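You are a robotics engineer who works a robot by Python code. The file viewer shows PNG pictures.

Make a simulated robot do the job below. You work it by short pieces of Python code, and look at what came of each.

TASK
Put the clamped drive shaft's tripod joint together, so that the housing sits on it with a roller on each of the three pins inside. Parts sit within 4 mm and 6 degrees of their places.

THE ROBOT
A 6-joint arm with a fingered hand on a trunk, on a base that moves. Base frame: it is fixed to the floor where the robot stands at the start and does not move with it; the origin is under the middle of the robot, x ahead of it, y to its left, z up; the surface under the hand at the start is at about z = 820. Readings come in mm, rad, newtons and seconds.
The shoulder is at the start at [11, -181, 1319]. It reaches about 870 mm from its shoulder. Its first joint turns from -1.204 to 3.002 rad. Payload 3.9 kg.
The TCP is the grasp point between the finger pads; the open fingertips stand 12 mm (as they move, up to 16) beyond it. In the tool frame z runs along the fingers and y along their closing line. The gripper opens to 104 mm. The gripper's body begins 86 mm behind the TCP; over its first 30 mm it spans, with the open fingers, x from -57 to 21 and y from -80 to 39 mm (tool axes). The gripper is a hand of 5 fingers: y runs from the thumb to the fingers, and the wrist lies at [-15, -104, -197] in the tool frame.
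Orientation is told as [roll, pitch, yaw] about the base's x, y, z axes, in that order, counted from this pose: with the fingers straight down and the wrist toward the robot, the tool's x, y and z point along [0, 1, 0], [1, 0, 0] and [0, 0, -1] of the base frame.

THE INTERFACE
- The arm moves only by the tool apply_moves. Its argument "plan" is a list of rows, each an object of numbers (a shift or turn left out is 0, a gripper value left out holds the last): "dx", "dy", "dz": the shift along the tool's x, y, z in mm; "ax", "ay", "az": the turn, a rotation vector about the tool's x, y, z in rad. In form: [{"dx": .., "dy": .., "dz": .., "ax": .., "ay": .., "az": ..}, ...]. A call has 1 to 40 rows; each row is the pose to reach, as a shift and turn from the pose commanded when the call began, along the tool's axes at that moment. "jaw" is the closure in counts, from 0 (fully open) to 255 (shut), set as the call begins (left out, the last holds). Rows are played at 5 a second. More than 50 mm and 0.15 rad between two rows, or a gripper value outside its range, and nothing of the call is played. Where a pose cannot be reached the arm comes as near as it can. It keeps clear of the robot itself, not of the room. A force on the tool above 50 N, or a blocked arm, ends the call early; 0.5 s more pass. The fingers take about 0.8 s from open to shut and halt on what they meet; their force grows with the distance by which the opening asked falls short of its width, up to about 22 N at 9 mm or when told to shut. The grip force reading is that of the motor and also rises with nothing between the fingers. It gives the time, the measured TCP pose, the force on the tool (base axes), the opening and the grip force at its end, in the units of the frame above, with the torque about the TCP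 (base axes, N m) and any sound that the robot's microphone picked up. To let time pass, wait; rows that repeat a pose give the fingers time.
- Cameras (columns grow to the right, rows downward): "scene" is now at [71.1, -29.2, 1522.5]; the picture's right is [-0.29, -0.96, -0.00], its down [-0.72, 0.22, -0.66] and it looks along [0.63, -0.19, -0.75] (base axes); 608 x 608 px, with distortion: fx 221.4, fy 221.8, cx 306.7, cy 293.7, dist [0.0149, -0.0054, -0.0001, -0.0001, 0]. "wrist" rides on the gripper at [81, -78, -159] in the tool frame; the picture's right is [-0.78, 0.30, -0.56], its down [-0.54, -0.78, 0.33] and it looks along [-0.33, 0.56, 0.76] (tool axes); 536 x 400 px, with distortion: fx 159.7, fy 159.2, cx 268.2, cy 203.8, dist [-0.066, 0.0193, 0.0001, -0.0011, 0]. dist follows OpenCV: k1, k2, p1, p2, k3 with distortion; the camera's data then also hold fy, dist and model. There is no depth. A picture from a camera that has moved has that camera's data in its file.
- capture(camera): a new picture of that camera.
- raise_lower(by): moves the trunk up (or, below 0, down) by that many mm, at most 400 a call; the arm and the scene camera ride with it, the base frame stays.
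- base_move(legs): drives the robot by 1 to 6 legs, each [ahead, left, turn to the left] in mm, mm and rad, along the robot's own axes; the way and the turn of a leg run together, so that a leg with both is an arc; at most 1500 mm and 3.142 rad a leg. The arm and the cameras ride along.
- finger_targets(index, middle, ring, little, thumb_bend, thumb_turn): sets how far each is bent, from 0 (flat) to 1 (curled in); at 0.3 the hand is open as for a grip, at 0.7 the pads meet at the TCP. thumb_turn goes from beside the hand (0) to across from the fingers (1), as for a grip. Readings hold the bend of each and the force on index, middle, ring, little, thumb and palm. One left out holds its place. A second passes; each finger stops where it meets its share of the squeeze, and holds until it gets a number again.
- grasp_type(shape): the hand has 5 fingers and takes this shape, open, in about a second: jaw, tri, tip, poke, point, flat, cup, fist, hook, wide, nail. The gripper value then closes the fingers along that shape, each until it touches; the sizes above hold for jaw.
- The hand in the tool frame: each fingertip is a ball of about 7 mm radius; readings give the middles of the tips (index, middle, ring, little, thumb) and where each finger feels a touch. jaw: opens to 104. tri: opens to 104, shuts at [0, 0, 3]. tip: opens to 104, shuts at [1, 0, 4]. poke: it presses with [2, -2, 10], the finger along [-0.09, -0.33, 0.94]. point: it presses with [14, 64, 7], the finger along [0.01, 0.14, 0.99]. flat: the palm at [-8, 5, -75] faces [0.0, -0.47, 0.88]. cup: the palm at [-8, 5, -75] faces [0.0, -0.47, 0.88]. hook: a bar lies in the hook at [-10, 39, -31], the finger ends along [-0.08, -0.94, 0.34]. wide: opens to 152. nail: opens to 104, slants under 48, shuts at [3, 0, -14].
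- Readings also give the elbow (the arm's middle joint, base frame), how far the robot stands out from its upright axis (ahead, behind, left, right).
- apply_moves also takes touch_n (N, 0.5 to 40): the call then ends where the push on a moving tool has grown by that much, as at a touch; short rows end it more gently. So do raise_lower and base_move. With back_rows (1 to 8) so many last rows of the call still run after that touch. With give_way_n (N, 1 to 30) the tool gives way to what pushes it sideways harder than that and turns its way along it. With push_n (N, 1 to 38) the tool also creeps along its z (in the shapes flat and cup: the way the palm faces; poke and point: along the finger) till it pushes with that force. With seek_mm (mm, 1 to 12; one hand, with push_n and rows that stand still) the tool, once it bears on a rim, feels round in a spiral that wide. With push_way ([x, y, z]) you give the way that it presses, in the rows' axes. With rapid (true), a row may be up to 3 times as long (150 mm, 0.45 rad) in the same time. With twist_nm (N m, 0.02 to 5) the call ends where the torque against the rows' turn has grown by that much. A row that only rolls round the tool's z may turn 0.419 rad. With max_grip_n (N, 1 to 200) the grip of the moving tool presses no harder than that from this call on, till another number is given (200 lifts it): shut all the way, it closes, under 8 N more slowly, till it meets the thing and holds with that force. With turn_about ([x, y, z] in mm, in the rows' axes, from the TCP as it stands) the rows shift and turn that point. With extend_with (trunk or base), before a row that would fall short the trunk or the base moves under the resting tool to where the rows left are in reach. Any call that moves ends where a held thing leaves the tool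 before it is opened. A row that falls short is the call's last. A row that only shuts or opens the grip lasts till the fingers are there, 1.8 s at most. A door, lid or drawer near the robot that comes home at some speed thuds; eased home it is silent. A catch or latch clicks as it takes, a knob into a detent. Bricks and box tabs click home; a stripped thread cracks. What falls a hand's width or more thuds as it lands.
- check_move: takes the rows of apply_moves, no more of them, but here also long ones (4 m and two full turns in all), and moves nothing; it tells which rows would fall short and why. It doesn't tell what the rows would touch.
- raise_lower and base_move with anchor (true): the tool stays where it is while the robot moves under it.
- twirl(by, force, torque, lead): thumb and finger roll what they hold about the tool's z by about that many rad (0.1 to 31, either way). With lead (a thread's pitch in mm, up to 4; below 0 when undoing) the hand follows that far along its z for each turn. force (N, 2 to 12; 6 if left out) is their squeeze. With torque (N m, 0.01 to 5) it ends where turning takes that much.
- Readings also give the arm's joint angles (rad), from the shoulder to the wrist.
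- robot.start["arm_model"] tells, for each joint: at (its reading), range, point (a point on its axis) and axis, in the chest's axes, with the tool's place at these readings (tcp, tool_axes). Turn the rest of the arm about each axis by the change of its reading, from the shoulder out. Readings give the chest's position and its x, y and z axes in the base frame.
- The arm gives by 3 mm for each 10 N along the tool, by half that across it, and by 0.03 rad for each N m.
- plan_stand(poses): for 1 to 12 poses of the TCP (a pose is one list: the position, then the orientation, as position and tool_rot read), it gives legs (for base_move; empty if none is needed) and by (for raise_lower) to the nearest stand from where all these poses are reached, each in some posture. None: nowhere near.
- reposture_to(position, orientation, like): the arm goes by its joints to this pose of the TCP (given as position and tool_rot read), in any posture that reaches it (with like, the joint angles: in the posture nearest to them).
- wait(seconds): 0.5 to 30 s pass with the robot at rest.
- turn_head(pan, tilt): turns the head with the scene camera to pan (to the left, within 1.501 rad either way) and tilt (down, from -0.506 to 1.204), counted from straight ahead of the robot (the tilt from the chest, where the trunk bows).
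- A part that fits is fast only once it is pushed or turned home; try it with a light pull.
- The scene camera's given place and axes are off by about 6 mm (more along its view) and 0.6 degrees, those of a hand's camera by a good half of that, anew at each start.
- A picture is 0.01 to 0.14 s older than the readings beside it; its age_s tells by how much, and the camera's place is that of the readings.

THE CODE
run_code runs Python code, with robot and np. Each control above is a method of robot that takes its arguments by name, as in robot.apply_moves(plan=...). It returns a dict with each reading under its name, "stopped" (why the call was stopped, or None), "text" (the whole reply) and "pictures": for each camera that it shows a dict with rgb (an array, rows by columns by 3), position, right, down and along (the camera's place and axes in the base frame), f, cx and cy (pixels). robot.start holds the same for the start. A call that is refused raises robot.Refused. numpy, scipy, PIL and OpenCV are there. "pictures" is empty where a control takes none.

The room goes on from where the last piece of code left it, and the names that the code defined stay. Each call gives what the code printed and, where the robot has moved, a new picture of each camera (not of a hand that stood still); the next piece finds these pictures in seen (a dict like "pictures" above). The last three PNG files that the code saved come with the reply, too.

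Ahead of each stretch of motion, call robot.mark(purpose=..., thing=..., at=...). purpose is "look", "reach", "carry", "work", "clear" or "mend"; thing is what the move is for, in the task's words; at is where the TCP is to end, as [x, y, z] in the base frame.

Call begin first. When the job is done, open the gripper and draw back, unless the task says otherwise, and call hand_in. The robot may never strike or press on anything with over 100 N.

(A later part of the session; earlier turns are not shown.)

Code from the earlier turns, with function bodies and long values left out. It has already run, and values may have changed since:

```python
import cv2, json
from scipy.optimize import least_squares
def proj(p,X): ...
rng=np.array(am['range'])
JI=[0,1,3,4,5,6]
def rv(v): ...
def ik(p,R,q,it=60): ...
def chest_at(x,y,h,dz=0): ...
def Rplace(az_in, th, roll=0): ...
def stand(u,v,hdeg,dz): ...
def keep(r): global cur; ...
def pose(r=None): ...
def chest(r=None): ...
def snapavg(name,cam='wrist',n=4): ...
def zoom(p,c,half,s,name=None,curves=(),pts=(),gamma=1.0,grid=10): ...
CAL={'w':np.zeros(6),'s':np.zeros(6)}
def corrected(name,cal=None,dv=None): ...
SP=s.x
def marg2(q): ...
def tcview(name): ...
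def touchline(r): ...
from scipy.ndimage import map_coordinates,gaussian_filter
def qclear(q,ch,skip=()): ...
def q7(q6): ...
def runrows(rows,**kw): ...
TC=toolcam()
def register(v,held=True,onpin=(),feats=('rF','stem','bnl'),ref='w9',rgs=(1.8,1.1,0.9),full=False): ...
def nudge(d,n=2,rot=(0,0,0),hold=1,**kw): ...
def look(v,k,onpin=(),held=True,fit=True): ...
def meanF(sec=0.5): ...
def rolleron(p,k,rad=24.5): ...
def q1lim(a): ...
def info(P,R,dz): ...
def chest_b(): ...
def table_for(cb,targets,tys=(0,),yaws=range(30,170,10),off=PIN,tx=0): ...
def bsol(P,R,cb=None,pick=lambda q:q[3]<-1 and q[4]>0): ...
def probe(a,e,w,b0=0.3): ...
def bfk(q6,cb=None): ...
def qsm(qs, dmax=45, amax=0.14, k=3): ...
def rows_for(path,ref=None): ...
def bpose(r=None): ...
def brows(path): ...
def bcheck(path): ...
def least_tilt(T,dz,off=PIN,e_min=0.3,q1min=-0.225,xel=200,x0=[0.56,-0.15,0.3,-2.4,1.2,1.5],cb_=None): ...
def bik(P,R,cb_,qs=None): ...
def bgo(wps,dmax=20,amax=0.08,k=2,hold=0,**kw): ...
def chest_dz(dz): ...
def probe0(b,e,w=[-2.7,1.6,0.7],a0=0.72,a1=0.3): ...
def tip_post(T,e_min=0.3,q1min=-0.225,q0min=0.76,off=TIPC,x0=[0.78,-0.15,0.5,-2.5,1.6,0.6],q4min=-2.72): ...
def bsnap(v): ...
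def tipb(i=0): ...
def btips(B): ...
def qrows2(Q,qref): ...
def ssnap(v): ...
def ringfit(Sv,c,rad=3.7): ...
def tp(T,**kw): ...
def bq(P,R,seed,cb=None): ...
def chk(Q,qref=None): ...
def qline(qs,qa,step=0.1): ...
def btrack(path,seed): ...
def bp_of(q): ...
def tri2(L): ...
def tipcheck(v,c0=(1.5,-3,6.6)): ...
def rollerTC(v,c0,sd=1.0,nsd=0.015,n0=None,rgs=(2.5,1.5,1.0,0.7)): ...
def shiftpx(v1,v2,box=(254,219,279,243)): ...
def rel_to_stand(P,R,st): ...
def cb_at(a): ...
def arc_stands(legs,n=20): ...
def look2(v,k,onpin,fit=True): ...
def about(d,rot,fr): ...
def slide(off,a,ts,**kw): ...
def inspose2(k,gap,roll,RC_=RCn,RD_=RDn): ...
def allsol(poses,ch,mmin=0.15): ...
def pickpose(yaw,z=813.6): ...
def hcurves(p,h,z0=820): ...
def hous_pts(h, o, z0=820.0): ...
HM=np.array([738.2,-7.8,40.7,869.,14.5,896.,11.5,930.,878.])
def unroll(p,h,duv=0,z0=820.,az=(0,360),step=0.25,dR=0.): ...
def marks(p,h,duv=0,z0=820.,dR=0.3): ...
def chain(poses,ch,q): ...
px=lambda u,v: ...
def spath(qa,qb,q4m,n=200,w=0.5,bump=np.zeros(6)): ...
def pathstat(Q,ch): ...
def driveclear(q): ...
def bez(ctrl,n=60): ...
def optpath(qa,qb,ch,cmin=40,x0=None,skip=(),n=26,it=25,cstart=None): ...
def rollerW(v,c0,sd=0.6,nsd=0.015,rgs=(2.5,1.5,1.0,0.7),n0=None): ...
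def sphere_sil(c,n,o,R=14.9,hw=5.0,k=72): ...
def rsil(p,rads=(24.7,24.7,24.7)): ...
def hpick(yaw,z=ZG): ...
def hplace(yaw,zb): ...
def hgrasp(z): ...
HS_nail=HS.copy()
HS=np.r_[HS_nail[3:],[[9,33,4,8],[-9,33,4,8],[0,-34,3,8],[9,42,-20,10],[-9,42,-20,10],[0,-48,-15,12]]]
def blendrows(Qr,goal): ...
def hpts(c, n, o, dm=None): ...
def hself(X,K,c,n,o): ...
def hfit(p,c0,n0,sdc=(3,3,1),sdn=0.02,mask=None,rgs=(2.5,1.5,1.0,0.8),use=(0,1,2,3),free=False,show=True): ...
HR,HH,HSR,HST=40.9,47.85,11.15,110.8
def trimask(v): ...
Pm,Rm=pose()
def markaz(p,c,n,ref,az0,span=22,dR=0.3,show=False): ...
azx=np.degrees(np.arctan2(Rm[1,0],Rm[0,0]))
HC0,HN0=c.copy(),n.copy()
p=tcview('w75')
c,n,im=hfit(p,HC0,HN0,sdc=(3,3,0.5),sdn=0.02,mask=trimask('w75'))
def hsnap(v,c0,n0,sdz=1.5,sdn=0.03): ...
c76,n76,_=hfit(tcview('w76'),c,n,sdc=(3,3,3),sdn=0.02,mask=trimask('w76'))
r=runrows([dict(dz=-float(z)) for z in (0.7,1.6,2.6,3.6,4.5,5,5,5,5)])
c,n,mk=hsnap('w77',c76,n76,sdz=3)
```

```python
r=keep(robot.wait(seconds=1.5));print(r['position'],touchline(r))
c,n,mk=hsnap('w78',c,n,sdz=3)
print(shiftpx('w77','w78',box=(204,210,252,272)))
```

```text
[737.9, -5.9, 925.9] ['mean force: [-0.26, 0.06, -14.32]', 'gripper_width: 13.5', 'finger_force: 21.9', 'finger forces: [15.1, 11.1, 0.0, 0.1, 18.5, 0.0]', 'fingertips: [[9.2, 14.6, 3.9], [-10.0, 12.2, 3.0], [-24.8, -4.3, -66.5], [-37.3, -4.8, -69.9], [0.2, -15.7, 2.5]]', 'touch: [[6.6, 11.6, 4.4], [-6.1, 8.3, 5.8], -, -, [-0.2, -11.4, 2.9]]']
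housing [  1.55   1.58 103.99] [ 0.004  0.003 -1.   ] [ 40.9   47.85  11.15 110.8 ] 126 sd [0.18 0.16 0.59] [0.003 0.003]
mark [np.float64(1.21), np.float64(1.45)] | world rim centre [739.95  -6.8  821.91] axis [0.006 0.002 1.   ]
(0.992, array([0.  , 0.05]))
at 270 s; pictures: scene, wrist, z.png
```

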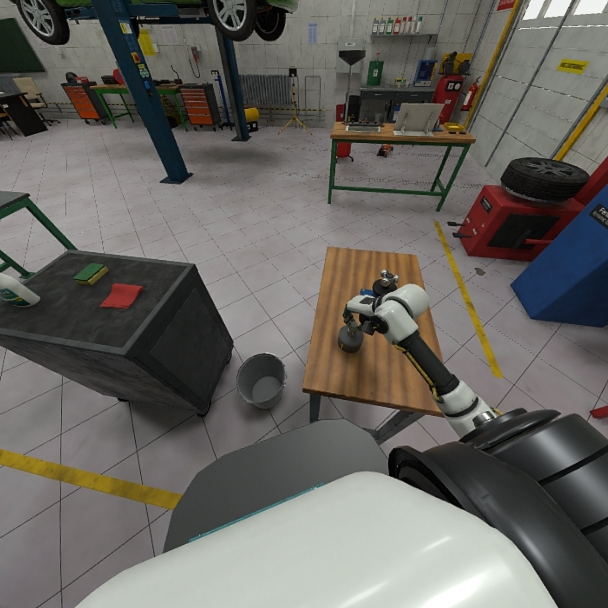

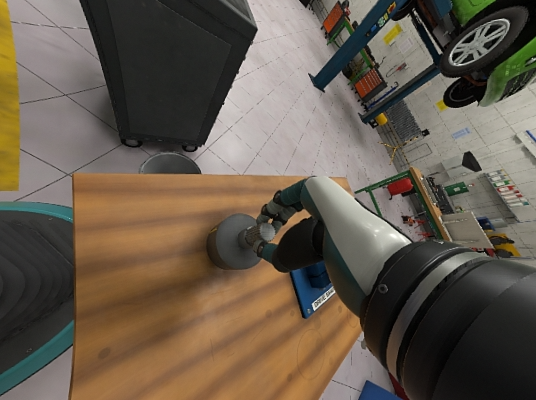

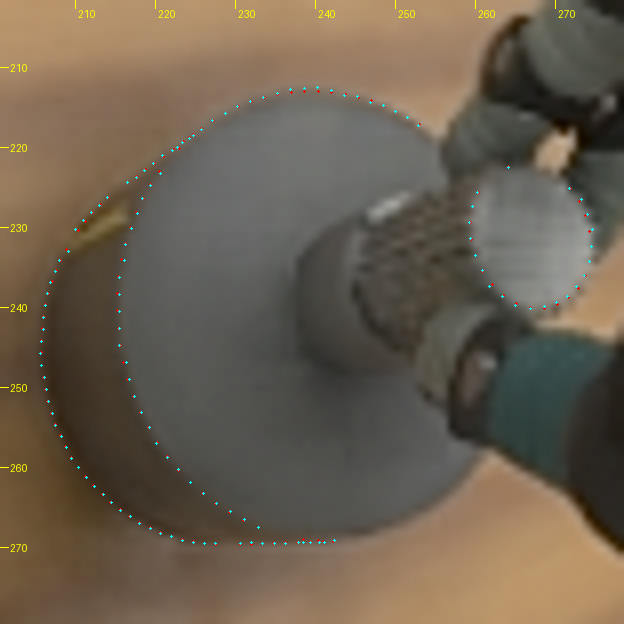

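```python
HC=np.array([738.8,-7.6])
SG=np.array([0,9.,-56.])   # where the stem's axis should lie in the tool frame (x free)
def Rside(az): return Rplace(az,0,0)
def spick(az,zt=938.,xy=None):
    R=Rside(az);xy=HC if xy is None else xy;return np.r_[xy,zt]-R@SG,R
def splace(az,zb): return spick(az+9.4,zb+118,SP[:2])
HS_tri=HS.copy()
HS=np.r_[HS_nail[14:],[[x,y,z,11] for x in (9,-11,-28,-45) for y,z in ((62,-40),(50,-15),(25,-12))],[[45,-30,-50,14],[25,-40,-80,20]]]
ch=chest();qn=np.array(cur['joint angles'])[JI]
sds=np.array([q7([0.3,0.5,1.5,a_,b_,c_]) for a_ in (-2.2,-0.7,0.7,2.2) for b_ in (-1.2,1.2) for c_ in (-2,0,2)])
for dzt in (0,-100):
  chh=(ch[0]+[0,0,dzt],ch[1])
  for az in range(150,400,15):
    for q,m in allsol([spick(az)],chh,0.1)[0]:
        Q,mm=chain([spick(az),spick(az,1000),spick(az,1060),spick(az+5,1125,(HC+SP[:2])/2),splace(az,1005),splace(az,940)],chh,q)
        if Q is not None and mm>0.08: print(dzt,az,round(mm,2),Q[0][JI].round(2),Q[4][JI].round(2),Q[5][JI].round(2),qclear(Q[0],chh,skip=('housing','stem')),qclear(Q[5],chh,skip=('housing','stem')))
```

```text
at 270 s; pictures: none, as the robot has not moved
```

```python
for az in range(150,400,15):
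    a1=allsol([spick(az),splace(az,1005)],ch,-0.05)
    print(az,[(round(m,2),q[JI].round(2).tolist()) for q,m in a1[0]],'|',[(round(m,2),q[JI].round(2).tolist()) for q,m in a1[1]])
```

```text
150 [] | []
165 [] | []
180 [] | []
195 [] | [(np.float64(0.21), [0.82, 0.22, 1.01, 1.66, 1.8, -0.27]), (np.float64(0.05), [0.89, 0.19, 0.49, -1.42, -1.76, -2.95])]
210 [(np.float64(0.13), [0.35, -0.14, 1.21, 1.45, 1.88, 0.01]), (np.float64(0.11), [0.4, -0.12, 0.72, -1.54, -1.89, -2.67])] | [(np.float64(0.4), [0.62, 0.24, 1.36, 1.77, 1.6, -0.41])]
225 [(np.float64(0.13), [0.22, -0.14, 0.97, -1.69, -1.64, -2.77]), (np.float64(0.07), [0.18, -0.18, 1.43, 1.39, 1.59, -0.04])] | [(np.float64(0.58), [0.46, 0.32, 1.6, 1.97, 1.43, -0.49])]
240 [(np.float64(0.02), [0.07, -0.13, 1.17, -1.78, -1.37, -2.8])] | [(np.float64(0.65), [0.33, 0.44, 1.76, 2.21, 1.27, -0.51]), (np.float64(0.04), [0.35, 0.27, 1.37, -1.23, -1.09, 2.96])]
255 [] | [(np.float64(0.39), [0.21, 0.62, 1.85, 2.47, 1.11, -0.48]), (np.float64(0.09), [0.23, 0.36, 1.53, -1.06, -0.88, 2.91])]
270 [] | [(np.float64(0.18), [0.1, 0.82, 1.88, 2.69, 0.89, -0.39]), (np.float64(0.1), [0.11, 0.49, 1.62, -0.88, -0.65, 2.9])]
285 [(np.float64(-0.04), [-0.27, 0.12, 1.54, -1.95, -0.6, -2.56])] | [(np.float64(0.06), [-0.0, 1.01, 1.86, 2.8, 0.62, -0.25]), (np.float64(0.0), [0.01, 0.65, 1.63, -0.79, -0.4, 3.0])]
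300 [(np.float64(0.13), [-0.33, 0.3, 1.58, -2.14, -0.41, -2.23]), (np.float64(0.08), [-0.37, 0.26, 1.97, 1.86, 0.36, -0.05])] | [(np.float64(0.11), [-0.08, 1.15, 1.8, 2.75, 0.3, -0.04]), (np.float64(0.11), [-0.06, 1.0, 1.5, -1.81, -0.11, -1.9])]
315 [(np.float64(0.3), [-0.35, 0.51, 1.63, -2.57, -0.31, -1.65]), (np.float64(0.14), [-0.4, 0.37, 1.96, 1.65, 0.14, 0.27])] | [(np.float64(0.23), [-0.05, 0.85, 1.51, -0.31, 0.23, 2.73]), (np.float64(0.05), [-0.12, 1.13, 1.79, 1.9, 0.05, 0.79]), (np.float64(0.0), [-0.11, 0.98, 1.77, 1.04, 0.0, 1.5])]
330 [(np.float64(0.13), [-0.34, 0.3, 1.59, -0.4, 0.41, 2.22])] | [(np.float64(0.13), [0.04, 1.15, 1.48, 2.73, -0.52, -0.01]), (np.float64(0.07), [0.07, 0.87, 1.27, -0.53, 0.67, 2.93])]
345 [(np.float64(0.26), [-0.28, 0.42, 1.44, -0.59, 0.7, 2.48]), (np.float64(0.15), [-0.3, 0.72, 1.66, 2.71, -0.52, -0.49])] | [(np.float64(0.34), [0.24, 1.05, 1.26, 2.52, -0.96, 0.09]), (np.float64(0.02), [0.29, 0.83, 0.97, -0.71, 1.13, 2.99])]
360 [(np.float64(0.38), [-0.17, 0.49, 1.26, -0.73, 1.02, 2.61]), (np.float64(0.34), [-0.2, 0.74, 1.54, 2.52, -0.83, -0.3])] | [(np.float64(0.55), [0.54, 0.92, 0.94, 2.32, -1.45, 0.1]), (np.float64(0.08), [0.62, 0.77, 0.53, -0.96, 1.61, 2.92])]
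375 [(np.float64(0.49), [-0.05, 0.71, 1.38, 2.37, -1.18, -0.21]), (np.float64(0.34), [-0.01, 0.51, 1.04, -0.88, 1.36, 2.66])] | []
390 [(np.float64(0.46), [0.14, 0.65, 1.18, 2.23, -1.55, -0.17]), (np.float64(0.31), [0.19, 0.51, 0.78, -1.07, 1.7, 2.63])] | []
at 270 s; pictures: none, as the robot has not moved
```

```python
for az in (352,358,364,370):
    q=q7([-0.2,0.74,1.54,2.52,-0.83,-0.3]);print(az)
    for nm,P_ in [('pick',spick(az)),('hover',spick(az,1000)),('mid1',spick(az+2,1060,HC*0.8+SP[:2]*0.2)),('mid2',spick(az+5,1125,HC*0.45+SP[:2]*0.55)),('above',splace(az,1005)),('seat',splace(az,940))]:
        q,ok=ik(ch[1].T@(P_[0]-ch[0]),ch[1].T@P_[1],q,80);print('  ',nm,ok,q[JI].round(2),marg2(q).round(2),qclear(q,ch,skip=('housing','stem')))
```

```text
352
   pick True [-0.26  0.73  1.61  2.61 -0.66 -0.39] [0.25] (53.0, 'table', 10)
   hover True [-0.33  0.93  1.79  2.82 -0.51 -0.41] [0.05] (115.0, 'table', 10)
   mid1 False [-0.29  1.15  1.76  2.86 -0.55 -0.41] [0.] (81.4, 'spider', 2)
   mid2 False [-0.11  1.26  1.61  2.86 -0.71 -0.16] [0.] (75.6, 'spider', 2)
   above True [ 0.37  0.99  1.13  2.43 -1.19  0.11] [0.43] (76.0, 'spider', 2)
   seat True [ 0.44  0.87  0.91  2.35 -1.31 -0.03] [0.52] (11.0, 'spider', 2)
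358
   pick True [-0.21  0.74  1.56  2.54 -0.79 -0.32] [0.32] (53.0, 'table', 10)
   hover True [-0.29  0.92  1.75  2.71 -0.63 -0.31] [0.15] (115.0, 'table', 10)
   mid1 False [-0.24  1.12  1.73  2.86 -0.66 -0.28] [0.] (89.5, 'spider', 2)
   mid2 True [-0.03  1.2   1.56  2.8  -0.86 -0.05] [0.06] (82.8, 'spider', 2)
   above True [ 0.5   0.94  0.99  2.35 -1.38  0.11] [0.52] (76.0, 'spider', 2)
   seat True [ 0.6   0.83  0.7   2.23 -1.52 -0.07] [0.35] (11.0, 'spider', 2)
364
   pick True [-0.16  0.73  1.5   2.48 -0.92 -0.27] [0.39] (53.0, 'table', 10)
   hover True [-0.24  0.91  1.7   2.63 -0.77 -0.23] [0.24] (115.0, 'table', 10)
   mid1 True [-0.17  1.08  1.68  2.76 -0.81 -0.18] [0.1] (89.3, 'spider', 2)
   mid2 True [ 0.06  1.13  1.49  2.68 -1.02  0.03] [0.18] (82.4, 'spider', 2)
   above True [ 0.65  0.88  0.82  2.24 -1.59  0.09] [0.42] (76.0, 'spider', 2)
   seat False [ 0.8   0.78  0.44  2.07 -1.73 -0.14] [0.09] (13.3, 'spider', 2)
370
   pick True [-0.1   0.72  1.44  2.42 -1.06 -0.23] [0.44] (53.0, 'table', 10)
   hover True [-0.18  0.89  1.65  2.55 -0.91 -0.17] [0.31] (114.6, 'boot', 5)
   mid1 True [-0.1   1.04  1.62  2.66 -0.96 -0.1 ] [0.2] (85.6, 'spider', 5)
   mid2 True [ 0.16  1.07  1.41  2.59 -1.19  0.08] [0.27] (82.0, 'spider', 2)
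   above True [ 0.88  0.82  0.52  2.06 -1.82  0.  ] [0.17] (76.0, 'spider', 2)
   seat False [ 0.77  0.77  0.53  2.12 -1.86 -0.06] [0.15] (25.6, 'spider', 5)
at 270 s; pictures: none, as the robot has not moved
```

```python
import inspect,time
print(HM)
from PIL import Image
r=robot.capture(camera='scene'); Image.fromarray(r['pictures']['scene']['rgb']).resize((1216,1216),Image.LANCZOS).save('a.png')
r=robot.capture(camera='wrist'); Image.fromarray(r['pictures']['wrist']['rgb']).resize((1072,800),Image.LANCZOS).save('b.png')
```

```text
[736.917  -7.827  40.695 867.789  14.5   896.     11.74  930.947 878.   ]
at 270 s; pictures: a.png, b.png
```

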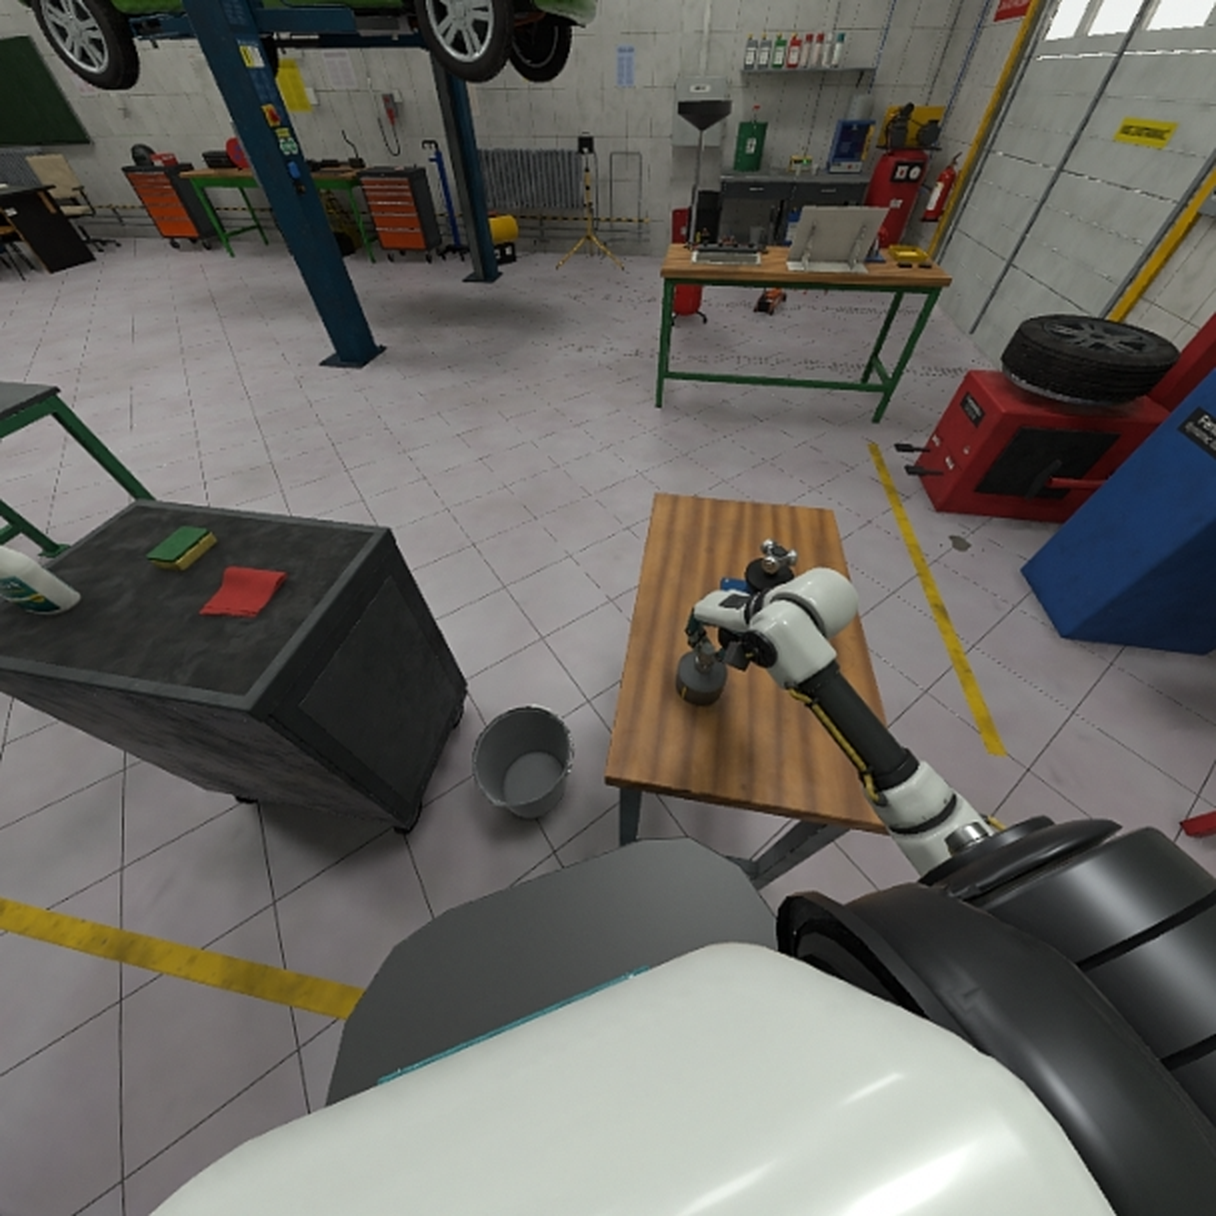

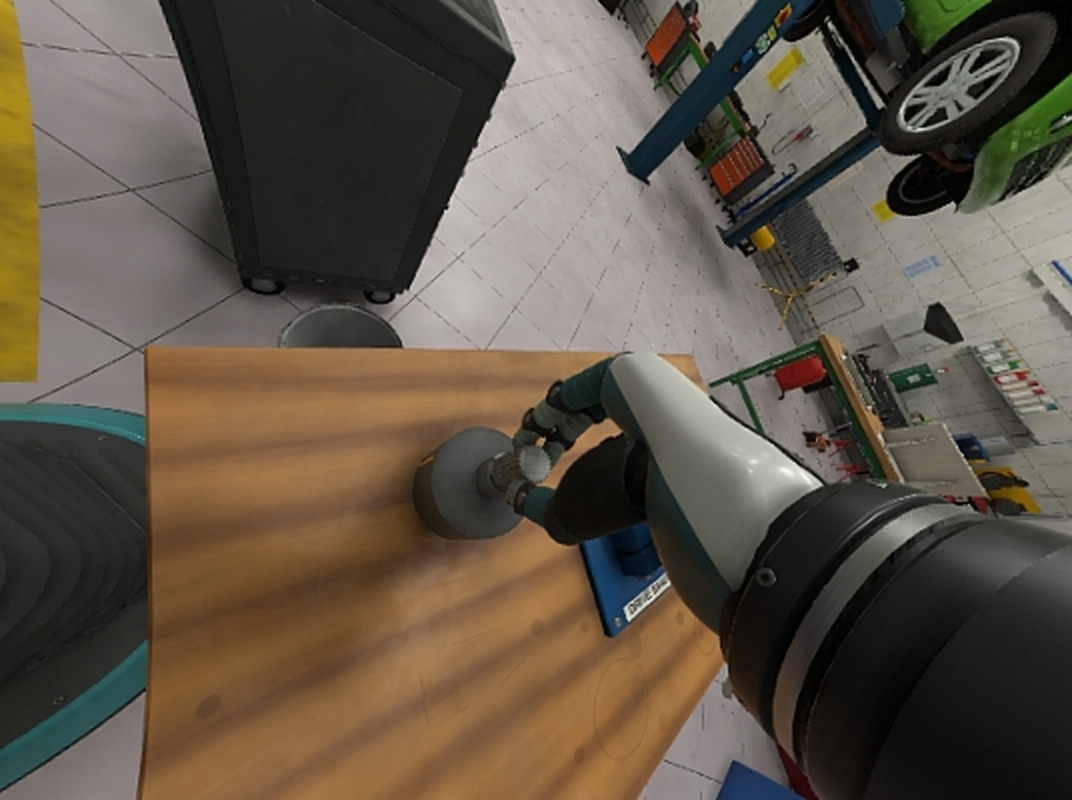

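```python
print(rng)
bx,by,bh=cur['robot x, y, heading']
def carry_poses(az,n=6):
    a=spick(az,935.);b=splace(az,1003.);c=splace(az,943.)
    P=[a,(a[0]+[0,0,40],a[1])]
    for t,zf in ((0.15,0.55),(0.35,0.8),(0.55,1.0),(0.8,1.0)):
        xy=HC*(1-t)+SP[:2]*t;P.append(spick(az+9.4*t,935+(1121-935)*zf,xy))
    return P+[b,c]
qs0=np.array([-0.18,0.74,0,1.53,2.5,-0.86,-0.3])
print(JI)
for dz in (35,0,-40,-80,-120,-160,-200):
    ch=chest_at(bx,by,bh,dz)
    out=[]
    for az in range(-40,41,5):
        P=carry_poses(az);sol=allsol([P[0]],ch,0.02)[0];best=(-1,None)
        for q,m in sol:
            Q,mm=chain(P,ch,q)
            if mm>best[0]: best=(mm,Q)
        if best[0]>0: out.append((az,round(best[0],2),np.sign(best[1][0][5])))
    print(dz,out)
```

```text
[[-1.152  2.967]
 [-0.401  2.566]
 [ 0.     0.   ]
 [ 0.035  2.513]
 [-2.862  2.862]
 [-2.007  2.007]
 [-3.002  3.002]]
[0, 1, 3, 4, 5, 6]
35 [(-35, np.float64(0.03), np.float64(1.0)), (-30, np.float64(0.08), np.float64(1.0)), (-25, np.float64(0.12), np.float64(1.0)), (-20, np.float64(0.11), np.float64(1.0)), (-15, np.float64(0.1), np.float64(1.0)), (-10, np.float64(0.06), np.float64(1.0)), (-5, np.float64(0.09), np.float64(-1.0))]
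0 [(-30, np.float64(0.08), np.float64(1.0)), (-25, np.float64(0.05), np.float64(1.0)), (-20, np.float64(0.03), np.float64(1.0)), (-15, np.float64(0.02), np.float64(1.0)), (-10, np.float64(0.02), np.float64(1.0)), (-5, np.float64(0.01), np.float64(1.0)), (0, np.float64(0.05), np.float64(-1.0))]
-40 []
-80 []
-120 []
-160 []
-200 []
at 270 s; pictures: none, as the robot has not moved
```

```python
t0=time.time()
def carry_poses(az):
    a=spick(az,935.);b=splace(az,1003.);c=splace(az,943.)
    P=[a]
    for t,zf in ((0.1,0.4),(0.5,1.0)):
        xy=HC*(1-t)+SP[:2]*t;P.append(spick(az+9.4*t,935+(1121-935)*zf,xy))
    return P+[b,c]
ch=chest_at(bx,by,bh,0)
print([(q.round(2),round(m,2)) for q,m in allsol([spick(0,935.)],ch,0.0)[0]])
print([(q.round(2),round(m,2)) for q,m in allsol([spick(-30,935.)],ch,0.0)[0]])
for az in (0,-30):
  for q,m in allsol([spick(az,935.)],ch,0.0)[0]:
    Q,mm=chain(carry_poses(az),ch,q)
    if Q is not None: print(az,np.round(Q,2),marg2(np.array(Q)).round(2))
print(time.time()-t0)
```

```text
[(array([-0.21,  0.71,  0.  ,  1.54,  2.5 , -0.84, -0.31]), np.float64(0.36)), (array([-0.18,  0.47,  0.  ,  1.25, -0.74,  1.03,  2.6 ]), np.float64(0.35))]
[(array([-0.35,  0.28,  0.  ,  1.58, -0.41,  0.43,  2.22]), np.float64(0.11))]
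0 [[-0.21  0.71  0.    1.54  2.5  -0.84 -0.31]
 [-0.24  0.93  0.    1.7   2.67 -0.72 -0.25]
 [-0.06  1.19  0.    1.59  2.8  -0.86 -0.07]
 [ 0.51  0.92  0.    0.97  2.33 -1.43  0.1 ]
 [ 0.61  0.82  0.    0.69  2.22 -1.56 -0.07]] [0.36 0.19 0.06 0.53 0.34]
0.09957361221313477
at 270 s; pictures: none, as the robot has not moved
```

```python
t0=time.time()
seeds=[np.array([-0.21,0.71,0,1.54,2.5,-0.84,-0.31]),np.array([-0.18,0.47,0,1.25,-0.74,1.03,2.6])]
res=[]
for du in (-120,-60,0,60):
  for dv in (0,60):
    for dh in (-30,-15,0,15):
      for dz in (0,):
        ch=stand(401+du,659+dv,np.degrees(bh)+dh,dz)
        for az in range(-30,41,10):
            P=carry_poses(az)
            for k,s_ in enumerate(seeds):
                Q,mm=chain(P,ch,s_)
                if mm>0.1: res.append((round(mm,2),du,dv,dh,dz,az,int(np.sign(Q[0][5]))))
res.sort(reverse=True);print(time.time()-t0)
for r_ in res[:50]: print(r_)
```

```text
6.523627519607544
(np.float64(0.45), 60, 0, -15, 0, -20, -1)
(np.float64(0.43), -120, 60, 0, 0, -10, -1)
(np.float64(0.39), -60, 0, 0, 0, 0, -1)
(np.float64(0.37), 0, 60, -15, 0, -30, -1)
(np.float64(0.37), -120, 0, 0, 0, 10, -1)
(np.float64(0.37), -120, 0, 0, 0, 0, -1)
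(np.float64(0.35), 60, 0, -15, 0, -30, -1)
(np.float64(0.35), -60, 0, 0, 0, -10, -1)
(np.float64(0.33), -60, 60, 0, 0, -20, -1)
(np.float64(0.33), -120, 60, 0, 0, -20, -1)
(np.float64(0.32), 0, 0, -15, 0, -10, -1)
(np.float64(0.31), 0, 0, -15, 0, -20, -1)
(np.float64(0.3), -60, 0, -15, 0, -10, -1)
(np.float64(0.26), 60, 0, -30, 0, -30, -1)
(np.float64(0.25), 0, 60, 0, 0, -20, -1)
(np.float64(0.23), -120, 0, 0, 0, -10, -1)
(np.float64(0.22), -60, 60, 0, 0, -30, -1)
(np.float64(0.22), -60, 60, -15, 0, -30, -1)
(np.float64(0.21), -60, 60, 0, 0, -10, -1)
(np.float64(0.21), -120, 60, -15, 0, -20, -1)
(np.float64(0.2), -120, 0, -15, 0, 0, -1)
(np.float64(0.18), -120, 60, 0, 0, -30, -1)
(np.float64(0.16), 0, 0, -15, 0, -30, -1)
(np.float64(0.16), -60, 0, 0, 0, -20, -1)
(np.float64(0.16), -60, 0, 0, 0, -30, -1)
(np.float64(0.15), -60, 0, -15, 0, -20, -1)
(np.float64(0.15), -120, 0, -15, 0, -10, -1)
at 270 s; pictures: none, as the robot has not moved
```

```python
robot.mark(purpose='mend',thing='housing',at=[738.,-6.,960.])
r=nudge([0,0,4.0],n=2,hold=2)
print(r['mean force'] if 'mean force' in r else None)
```

```text
None [737.7, -6.5, 925.6] [-0.004, -0.007, -1.052] F(tool) [0.2 0.2 4.5] ['mean force: [-0.15, 0.09, -4.62]', 'gripper_width: 13.5', 'finger_force: 22.3', 'finger forces: [13.6, 8.0, 0.0, 0.0, 18.1, 0.0]', 'fingertips: [[8.9, 14.7, 4.1], [-8.5, 11.9, 2.3], [-24.8, -4.3, -66.5], [-37.3, -4.8, -69.9], [0.2, -15.7, 2.5]]', 'touch: [[5.4, 10.9, 3.5], [-6.4, 9.3, 5.5], -, -, [-0.6, -10.9, 3.1]]']
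[-0.15, 0.09, -4.62]
at 271 s; pictures: scene, wrist
```

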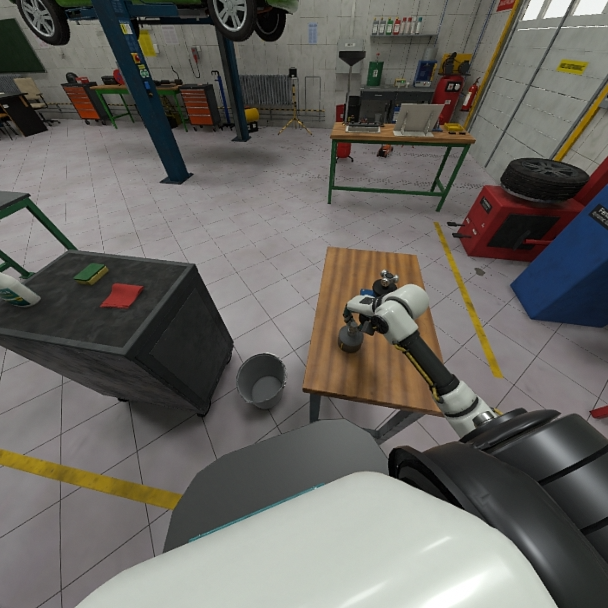

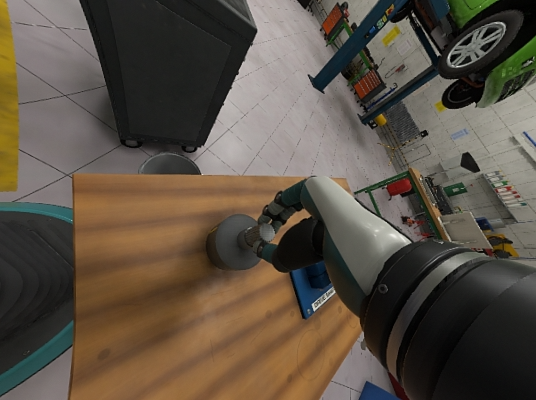

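```python
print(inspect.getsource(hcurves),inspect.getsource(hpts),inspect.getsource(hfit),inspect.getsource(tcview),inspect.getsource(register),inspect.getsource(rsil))
Pm,Rm=pose();c0=Rm.T@(np.r_[HC,820]-Pm);n0=Rm.T@np.array([0,0,1.])
c,n,mk=hsnap('w79',c0,n0,sdz=1.0,sdn=0.005)
e1=np.array([1.,0,0]);e1=e1-n*(e1@n);e1/=np.linalg.norm(e1);e2=np.cross(n,e1);d=Rm@(np.cos(np.radians(mk))*e1+np.sin(np.radians(mk))*e2);print('mark az',np.degrees(np.arctan2(d[1],d[0])))
snapavg('s74','scene',8)
print(CAL,TC['position'])
```

```text
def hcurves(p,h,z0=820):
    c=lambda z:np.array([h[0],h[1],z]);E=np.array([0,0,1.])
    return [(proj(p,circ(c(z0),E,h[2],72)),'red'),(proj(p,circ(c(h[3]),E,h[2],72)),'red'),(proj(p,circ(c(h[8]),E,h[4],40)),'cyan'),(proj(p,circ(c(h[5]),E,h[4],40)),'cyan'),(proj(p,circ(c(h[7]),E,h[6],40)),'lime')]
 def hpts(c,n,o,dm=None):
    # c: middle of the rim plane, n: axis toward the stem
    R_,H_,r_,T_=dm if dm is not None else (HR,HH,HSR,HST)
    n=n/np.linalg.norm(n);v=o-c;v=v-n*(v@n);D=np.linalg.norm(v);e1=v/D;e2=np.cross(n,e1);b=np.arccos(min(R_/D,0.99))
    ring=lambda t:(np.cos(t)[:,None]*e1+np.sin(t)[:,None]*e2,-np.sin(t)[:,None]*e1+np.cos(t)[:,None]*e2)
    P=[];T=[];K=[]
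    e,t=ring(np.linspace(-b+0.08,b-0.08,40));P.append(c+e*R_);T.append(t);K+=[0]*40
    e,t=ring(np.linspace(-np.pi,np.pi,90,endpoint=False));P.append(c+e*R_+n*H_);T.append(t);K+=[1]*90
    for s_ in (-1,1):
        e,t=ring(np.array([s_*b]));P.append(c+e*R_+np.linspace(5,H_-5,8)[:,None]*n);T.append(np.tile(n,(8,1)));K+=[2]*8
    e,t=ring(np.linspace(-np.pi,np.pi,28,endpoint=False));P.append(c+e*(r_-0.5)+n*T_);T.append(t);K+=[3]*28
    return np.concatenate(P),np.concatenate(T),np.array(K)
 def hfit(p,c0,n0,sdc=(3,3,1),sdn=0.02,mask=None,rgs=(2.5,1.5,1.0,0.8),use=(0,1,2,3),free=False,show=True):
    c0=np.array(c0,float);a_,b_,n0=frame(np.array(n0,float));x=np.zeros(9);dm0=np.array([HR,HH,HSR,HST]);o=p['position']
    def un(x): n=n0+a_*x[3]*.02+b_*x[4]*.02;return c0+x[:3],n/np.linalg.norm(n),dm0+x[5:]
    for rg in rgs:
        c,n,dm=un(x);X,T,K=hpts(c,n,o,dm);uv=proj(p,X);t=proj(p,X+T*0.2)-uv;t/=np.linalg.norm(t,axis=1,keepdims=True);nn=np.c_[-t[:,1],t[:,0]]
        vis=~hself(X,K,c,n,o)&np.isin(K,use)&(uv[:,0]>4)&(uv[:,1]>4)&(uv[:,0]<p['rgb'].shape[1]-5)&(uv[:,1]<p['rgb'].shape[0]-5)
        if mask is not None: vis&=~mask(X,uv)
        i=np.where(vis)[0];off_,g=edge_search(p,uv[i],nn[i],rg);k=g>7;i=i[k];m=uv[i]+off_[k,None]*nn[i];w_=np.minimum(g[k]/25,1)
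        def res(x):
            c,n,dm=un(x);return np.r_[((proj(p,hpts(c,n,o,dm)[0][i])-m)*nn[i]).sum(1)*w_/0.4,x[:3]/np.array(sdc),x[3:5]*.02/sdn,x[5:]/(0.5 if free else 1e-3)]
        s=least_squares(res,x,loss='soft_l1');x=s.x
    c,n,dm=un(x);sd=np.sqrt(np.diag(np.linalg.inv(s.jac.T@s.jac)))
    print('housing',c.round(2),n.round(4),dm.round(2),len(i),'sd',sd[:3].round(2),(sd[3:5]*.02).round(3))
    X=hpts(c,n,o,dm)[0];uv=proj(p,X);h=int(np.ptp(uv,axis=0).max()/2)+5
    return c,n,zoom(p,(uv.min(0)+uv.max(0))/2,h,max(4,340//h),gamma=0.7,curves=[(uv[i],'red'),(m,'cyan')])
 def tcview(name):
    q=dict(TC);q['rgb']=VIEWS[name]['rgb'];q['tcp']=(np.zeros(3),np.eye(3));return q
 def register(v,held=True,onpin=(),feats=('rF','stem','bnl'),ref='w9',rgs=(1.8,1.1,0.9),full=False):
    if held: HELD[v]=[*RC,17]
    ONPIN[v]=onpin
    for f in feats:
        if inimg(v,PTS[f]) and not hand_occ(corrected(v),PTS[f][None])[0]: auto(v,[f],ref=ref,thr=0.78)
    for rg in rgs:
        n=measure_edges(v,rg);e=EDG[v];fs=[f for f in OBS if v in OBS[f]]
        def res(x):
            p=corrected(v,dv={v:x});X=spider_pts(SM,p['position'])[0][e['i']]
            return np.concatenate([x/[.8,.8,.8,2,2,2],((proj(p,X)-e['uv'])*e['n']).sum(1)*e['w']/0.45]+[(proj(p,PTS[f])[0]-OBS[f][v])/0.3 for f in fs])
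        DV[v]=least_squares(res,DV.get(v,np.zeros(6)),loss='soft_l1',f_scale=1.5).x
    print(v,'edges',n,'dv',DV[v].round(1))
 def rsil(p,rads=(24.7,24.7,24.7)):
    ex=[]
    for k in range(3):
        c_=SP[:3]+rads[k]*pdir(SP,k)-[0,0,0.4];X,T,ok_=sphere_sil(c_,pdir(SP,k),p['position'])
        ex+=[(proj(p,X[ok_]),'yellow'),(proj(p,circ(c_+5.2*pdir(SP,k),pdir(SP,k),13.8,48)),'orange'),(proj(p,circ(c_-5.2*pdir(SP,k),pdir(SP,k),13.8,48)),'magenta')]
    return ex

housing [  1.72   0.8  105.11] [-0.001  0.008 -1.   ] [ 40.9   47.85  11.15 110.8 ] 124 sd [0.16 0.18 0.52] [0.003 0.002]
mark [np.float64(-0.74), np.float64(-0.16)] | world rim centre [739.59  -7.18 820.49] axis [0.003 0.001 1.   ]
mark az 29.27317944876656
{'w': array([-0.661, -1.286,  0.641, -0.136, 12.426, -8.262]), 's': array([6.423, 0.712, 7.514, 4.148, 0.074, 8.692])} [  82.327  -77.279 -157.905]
at 271 s; pictures: z.png
```

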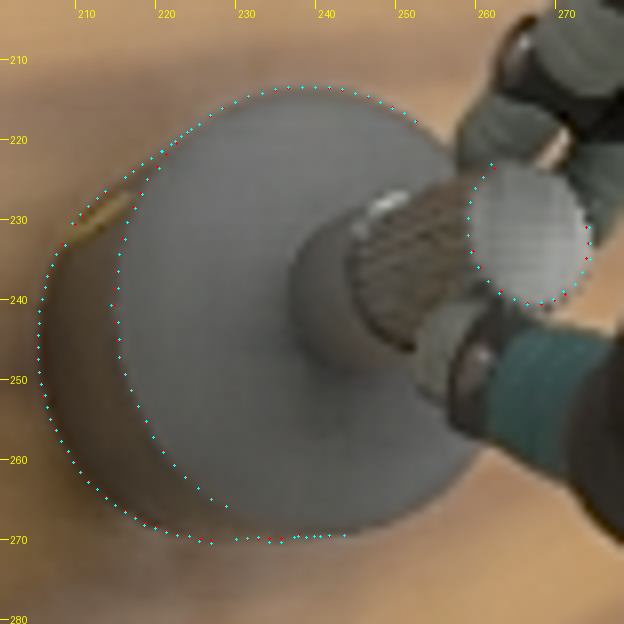

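```python
HC=np.array([739.3,-7.4]);HOUS=np.r_[HC,820];HS_hook=HS.copy()
ch=chest();Pm,Rm=pose()
qa7,ok=ik(ch[1].T@(Pm+[0,0,28]-ch[0]),ch[1].T@Rm,np.array(cur['joint angles']))
goal=spick(2,1003.)
qb7,ok2=ik(ch[1].T@(goal[0]-ch[0]),ch[1].T@goal[1],seeds[0]);print(qa7.round(2),qb7.round(2),ok,ok2,marg2(qb7))
HS=HS_tri
print(HS_tri.round(0))
print(qclear(qa7,ch),qclear(qb7,ch))
ctrl=optpath(qa7[JI],qb7[JI],ch,cmin=35)
Q=bez(ctrl,30);P,L,A=pathstat(Q,ch);print(L,A);print(P.round(0)[::2]);print([qclear(q7(q),ch)[:2] for q in Q[::2]])
print(np.round(Q[::3],2))
```

```text
[-0.12  0.67  0.    2.22  0.7  -1.31  0.03] [-0.26  0.92  0.    1.73  2.66 -0.71 -0.25] True True [0.205]
[[   0.   42.  -45.   11.]
 [   2.  -25.  -14.    9.]
 [   2.  -42.  -14.   11.]
 [   0.  -55.  -40.   15.]
 [   0.  -55.  -75.   20.]
 [ -10.    5.  -35.   11.]
 [ -12.   30.  -45.   12.]
 [ -27.   10.  -45.   11.]
 [ -40.    8.  -52.   11.]
 [ -30.   30.  -55.   12.]
 [ -44.   22.  -62.   12.]
 [   5.   25.  -85.   18.]
 [ -18.   25.  -85.   18.]
 [ -42.   18.  -88.   17.]
 [   2.   -5. -110.   21.]
 [ -18.   -5. -110.   21.]
 [ -38.   -8. -110.   20.]
 [   0.  -35. -125.   22.]
 [ -32.  -35. -128.   22.]
 [ -15.  -62. -142.   40.]
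 [ -15.  -85. -172.   42.]
 [ -15. -104. -197.   50.]
 [ -15. -140. -245.   45.]
 [  81.  -78. -159.   26.]
 [   9.   33.    4.    8.]
 [  -9.   33.    4.    8.]
 [   0.  -34.    3.    8.]
 [   9.   42.  -20.   10.]
 [  -9.   42.  -20.   10.]
 [   0.  -48.  -15.   12.]]
(18.4, 'stem', 24) (15.0, 'stem', 10)
104 1.64
[[ 738.   -7.  954.]
 [ 746.   -4.  966.]
 [ 755.   -1.  976.]
 [ 763.    0.  983.]
 [ 771.    0.  989.]
 [ 776.   -1.  994.]
 [ 781.   -4.  998.]
 [ 785.   -7. 1001.]
 [ 789.  -10. 1002.]
 [ 792.  -13. 1003.]
 [ 796.  -14. 1004.]
 [ 798.  -13. 1003.]
 [ 800.  -10. 1003.]
 [ 801.   -6. 1003.]
 [ 798.    0. 1003.]]
[(18.4, 'stem'), (28.5, 'stem'), (37.2, 'stem'), (45.1, 'stem'), (52.0, 'stem'), (57.5, 'stem'), (61.8, 'stem'), (65.2, 'stem'), (67.9, 'stem'), (65.2, 'stem'), (57.8, 'stem'), (49.1, 'stem'), (39.8, 'stem'), (30.8, 'stem'), (20.1, 'stem')]
[[-0.12  0.67  2.22  0.7  -1.31  0.03]
 [-0.14  0.81  2.24  0.88 -1.19  0.17]
 [-0.15  0.91  2.23  1.04 -1.09  0.25]
 [-0.15  0.97  2.2   1.21 -1.    0.3 ]
 [-0.14  1.    2.14  1.37 -0.93  0.3 ]
 [-0.13  1.01  2.07  1.55 -0.87  0.27]
 [-0.12  1.    2.    1.73 -0.82  0.21]
 [-0.13  0.97  1.92  1.94 -0.78  0.11]
 [-0.16  0.95  1.84  2.18 -0.75 -0.  ]
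 [-0.21  0.93  1.77  2.45 -0.72 -0.15]]
at 271 s; pictures: none, as the robot has not moved
```

```python
goal=spick(2,1005.)
qb7,ok2=ik(ch[1].T@(goal[0]-ch[0]),ch[1].T@goal[1],seeds[0]);ctrl[-1]=qb7[JI]
Qr=qsm(list(bez(ctrl,30)),dmax=22,amax=0.13)
rows=blendrows(Qr,goal)
z0=dict(dx=0.,dy=0.,dz=0.5,ax=0.,ay=0.,az=0.)
rows=[z0,z0]+rows
print(len(rows),[(round(x['dx']),round(x['dy']),round(x['dz'])) for x in rows[:8]])
robot.mark(purpose='mend',thing='housing',at=[float(v) for v in goal[0]])
r=runrows(rows,jaw=120);print('out of reach' in r['text'])
```

```text
end corr [2.3 0.9 1.1] [-0.     0.004  0.001]
18 [(0, 0, 0), (0, 0, 0), (-1, 0, -7), (0, 1, -21), (7, 3, -37), (18, 6, -50), (27, 10, -59), (34, 15, -66)]
(np.float64(18.1), np.float64(0.13), 18)
stopped: None | clock: 277.5 | position: [793.8, 4.5, 1001.7] | tool_rot: [1.571, 0.005, -1.535] | contact_force: [0.1, 0.5, 0.4] | wrist_torque: [0.01, 0.03, -0.02] | gripper_width: 55.1 | finger_force: 0.1 | fingertips: [[7.8, 34.0, 3.9], [-9.4, 34.7, 2.7], [-25.7, -6.9, -56.4], [-37.2, -7.9, -61.9], [0.1, -36.6, 3.1]] | finger forces: [0.0, 0.0, 0.0, 0.1, 0.0, 0.1] | joint angles: [-0.264, 0.923, 0.0, 1.744, 2.651, -0.702, -0.246] | robot x, y, heading: [972.1, 423.9, -1.439] | chest position: [964.0, 455.6, 1316.1]
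['gripper_width: 55.1', 'finger_force: 0.1', 'finger forces: [0.0, 0.0, 0.0, 0.1, 0.0, 0.1]', 'fingertips: [[7.8, 34.0, 3.9], [-9.4, 34.7, 2.7], [-25.7, -6.9, -56.4], [-37.2, -7.9, -61.9], [0.1, -36.6, 3.1]]']
False
at 278 s; pictures: scene, wrist
```

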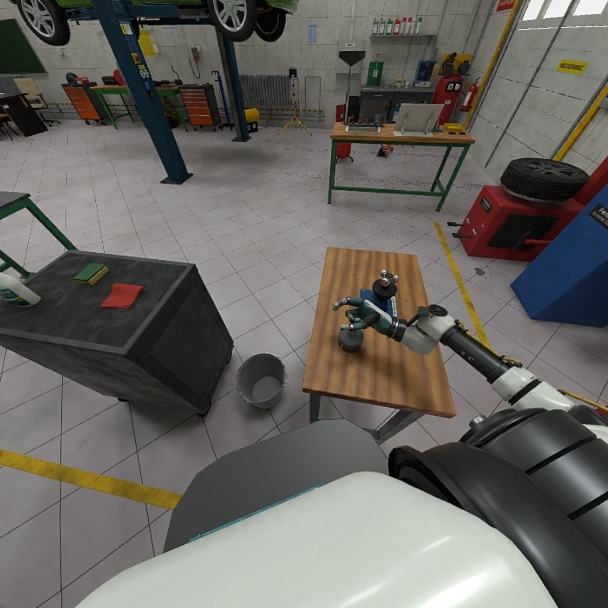

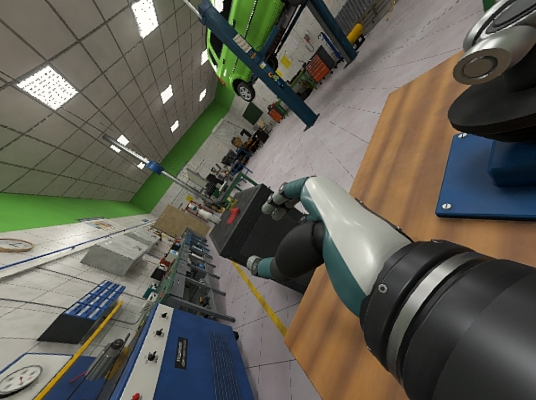

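```python
r=keep(robot.grasp_type(shape='hook'));print(r['text'])
HS=HS_hook
p=snapavg('s75','scene',8);w=snapavg('w80')
pc=corrected('s75');Pm,Rm=pose()
tips=Pm+np.array(cur['fingertips'])@Rm.T
hm=HM.copy();hm[:2]=HC
im1=zoom(pc,proj(pc,[745,0,930])[0],45,10,gamma=0.7,curves=hcurves(pc,hm),pts=proj(pc,tips))
wt=tcview('w80');im2=zoom(wt,(310,240),100,4,gamma=0.7,pts=proj(wt,np.array(cur['fingertips'])))
im1.save('a.png');im2.save('b.png')
```

```text
clock: 279.1
position: [793.9, 4.5, 1001.8]
tool_rot: [1.571, 0.005, -1.535]
contact_force: [0.0, 0.6, 0.3]
wrist_torque: [0.01, -0.02, 0.0]
gripper_width: 39.8
finger_force: 0.1
shape: hook
bend: [0.58, 0.51, 0.53, 0.61, 0.34, 0.13]
finger forces: [0.0, 0.1, 0.1, 0.1, 0.1, 0.0]
fingertips: [[8.2, 34.3, -15.7], [-10.5, 37.1, -9.2], [-28.3, 36.6, -12.6], [-47.6, 26.2, -28.1], [50.1, 48.4, -42.8]]
joint angles: [-0.264, 0.923, 0.0, 1.745, 2.649, -0.702, -0.246]
elbow: [530.0, 381.0, 1115.6]
trunk travel left (down, up): [-419.0, 39.0]
robot x, y, heading: [972.1, 423.9, -1.439]
stands out: [469.0, 309.0, 284.0, 521.0]
chest position: [964.0, 455.6, 1316.1]
chest axes: [[0.1347, -0.9909, -0.0046], [0.9909, 0.1347, 0.0036], [-0.003, -0.005, 1.0]]
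head pan, tilt: [-0.298, 0.845]
stops so far: 1
at 279 s; pictures: scene, wrist, a.png, b.png
```

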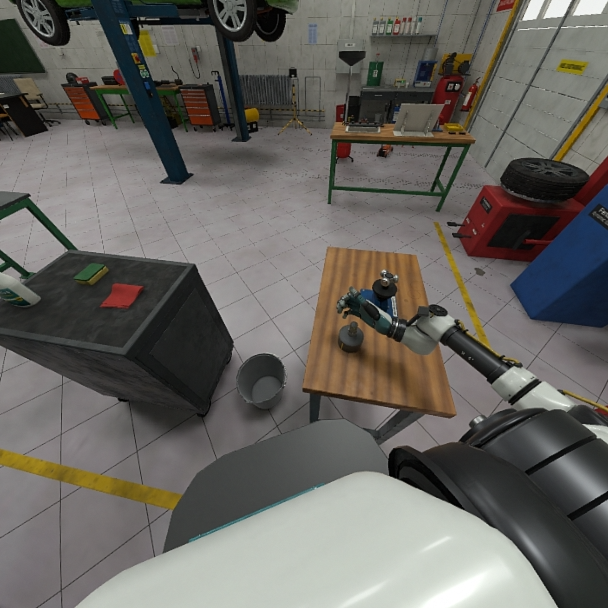

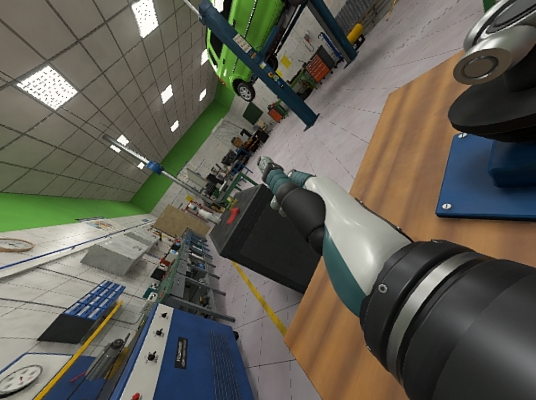

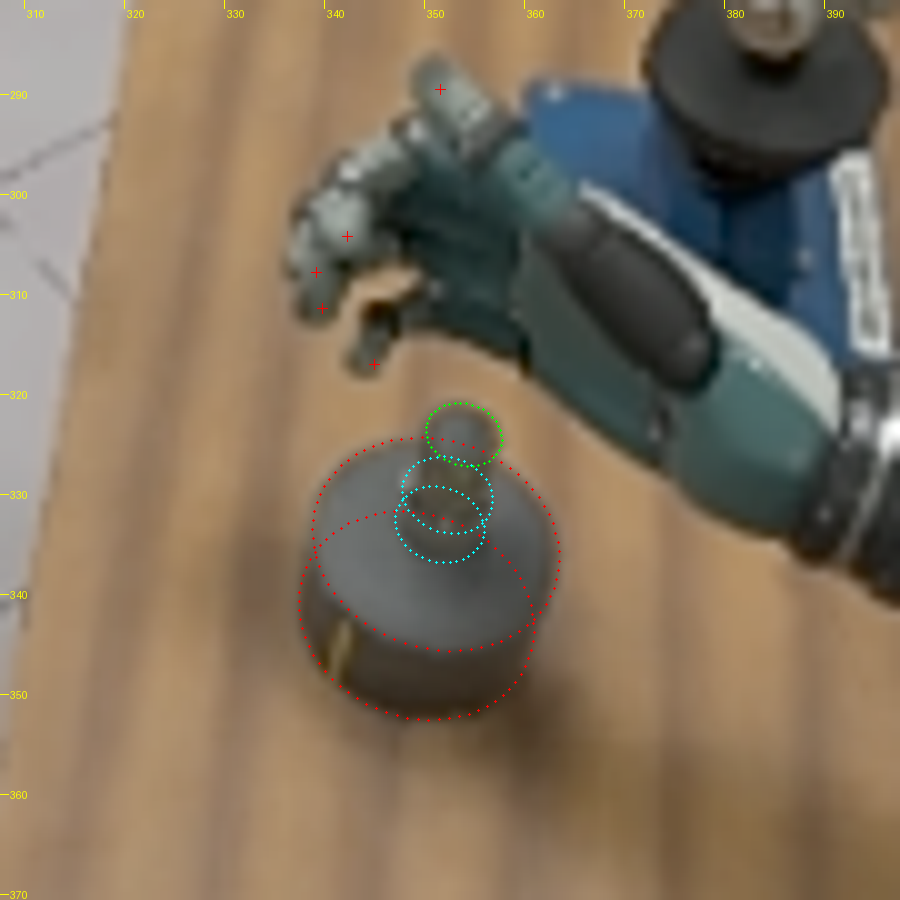

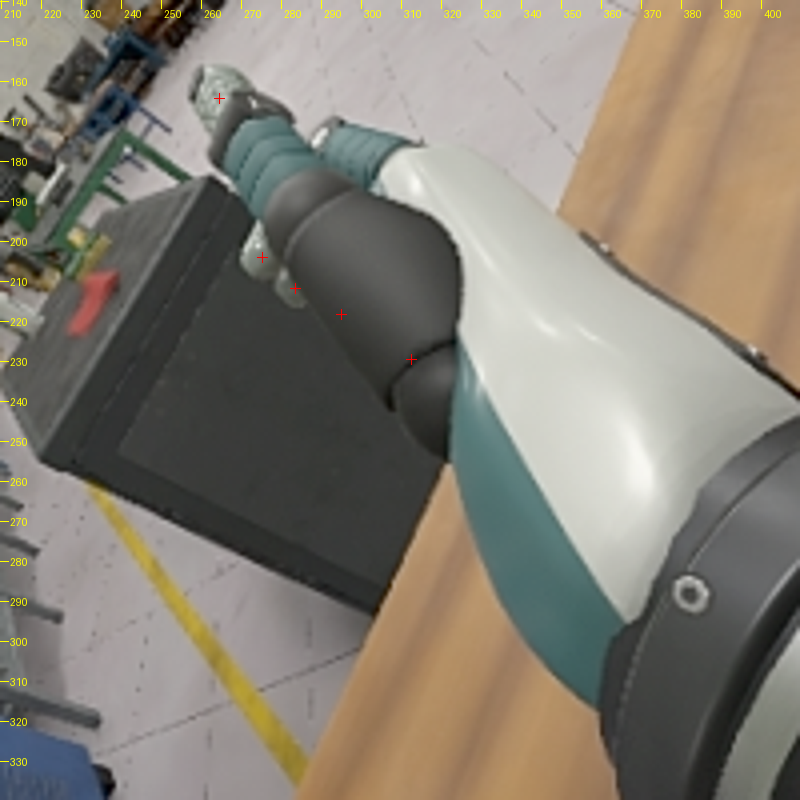

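```python
goal=spick(2,935.5);Pm,Rm=pose()
path=[(Pm+(goal[0]-Pm)*np.r_[min(1,t*3),min(1,t*3),t],rv(cv2.Rodrigues(goal[1]@Rm.T)[0].ravel()*min(1,t*3))@Rm) for t in np.linspace(0,1,15)[1:]]
robot.mark(purpose='reach',thing='housing',at=[float(v) for v in goal[0]])
r=runrows(rows_for(path),touch_n=3.0);print(r['text'][:300])
p=snapavg('s76','scene',8);pc=corrected('s76');Pm,Rm=pose();tips=Pm+np.array(cur['fingertips'])@Rm.T
print('stem in tool',(Rm.T@(np.r_[HC,930.8]-Pm)).round(1))
zoom(pc,proj(pc,[745,0,900])[0],40,11,'a.png',gamma=0.7,curves=hcurves(pc,hm),pts=proj(pc,tips))
```

```text
(np.float64(4.7), np.float64(0.001), 14)
stopped: None | clock: 282.3 | position: [796.4, 2.1, 935.6] | tool_rot: [1.571, 0.005, -1.535] | contact_force: [-0.1, 0.2, -0.4] | wrist_torque: [-0.01, 0.03, 0.01] | gripper_width: 40.0 | finger_force: 0.2 | fingertips: [[8.1, 32.9, -17.4], [-10.7, 36.1, -10.2], [-27.5, 30.5, -16.2], [-47.6, 22.3, -30.7], [48.7, 48.2, -41.9]] | finger forces: [0.0, 0.0, 0.0, 0.0, 0.1, 0.1] | joint angles: [-0.178, 0.723, 0.0, 1.538, 2.471, -0.867, -0.271] | robot x, y, heading: [972.1, 423.9, -1.439] | chest position: [964.3, 455.5, 1316.1]
['gripper_width: 40.0', 'finger_force: 0.2', 'finger forces: [0.0, 0.0, 0.0, 0.0, 0.1, 0.1]', 'fingertips: [[8.1, 32.9, -17.4], [-10.7, 36.1, -10.2], [-27.5, 30.5, -16.2], [-47.6, 22.3, -30.7], [48.7, 48.2, -41.9]]']
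clock: 282.3
position: [796.4, 2.1, 935.6]
tool_rot: [1.571, 0.005, -1.535]
contact_force: [-0.1, 0.2, -0.4]
wrist_torque: [-0.01, 0.03, 0.01]
gripper_width: 40.0
finger_force: 0.2
shape: hook
bend: [0.59, 0.52, 0.58, 0.67, 0.77, 0.13]
finger forces: [0.0, 0.0, 0.0, 0.0, 0.1, 0.1]
fingertips: [[8.1,
stem in tool [ -4.8   7.5 -57.4]
at 282 s; pictures: scene, wrist, a.png
```

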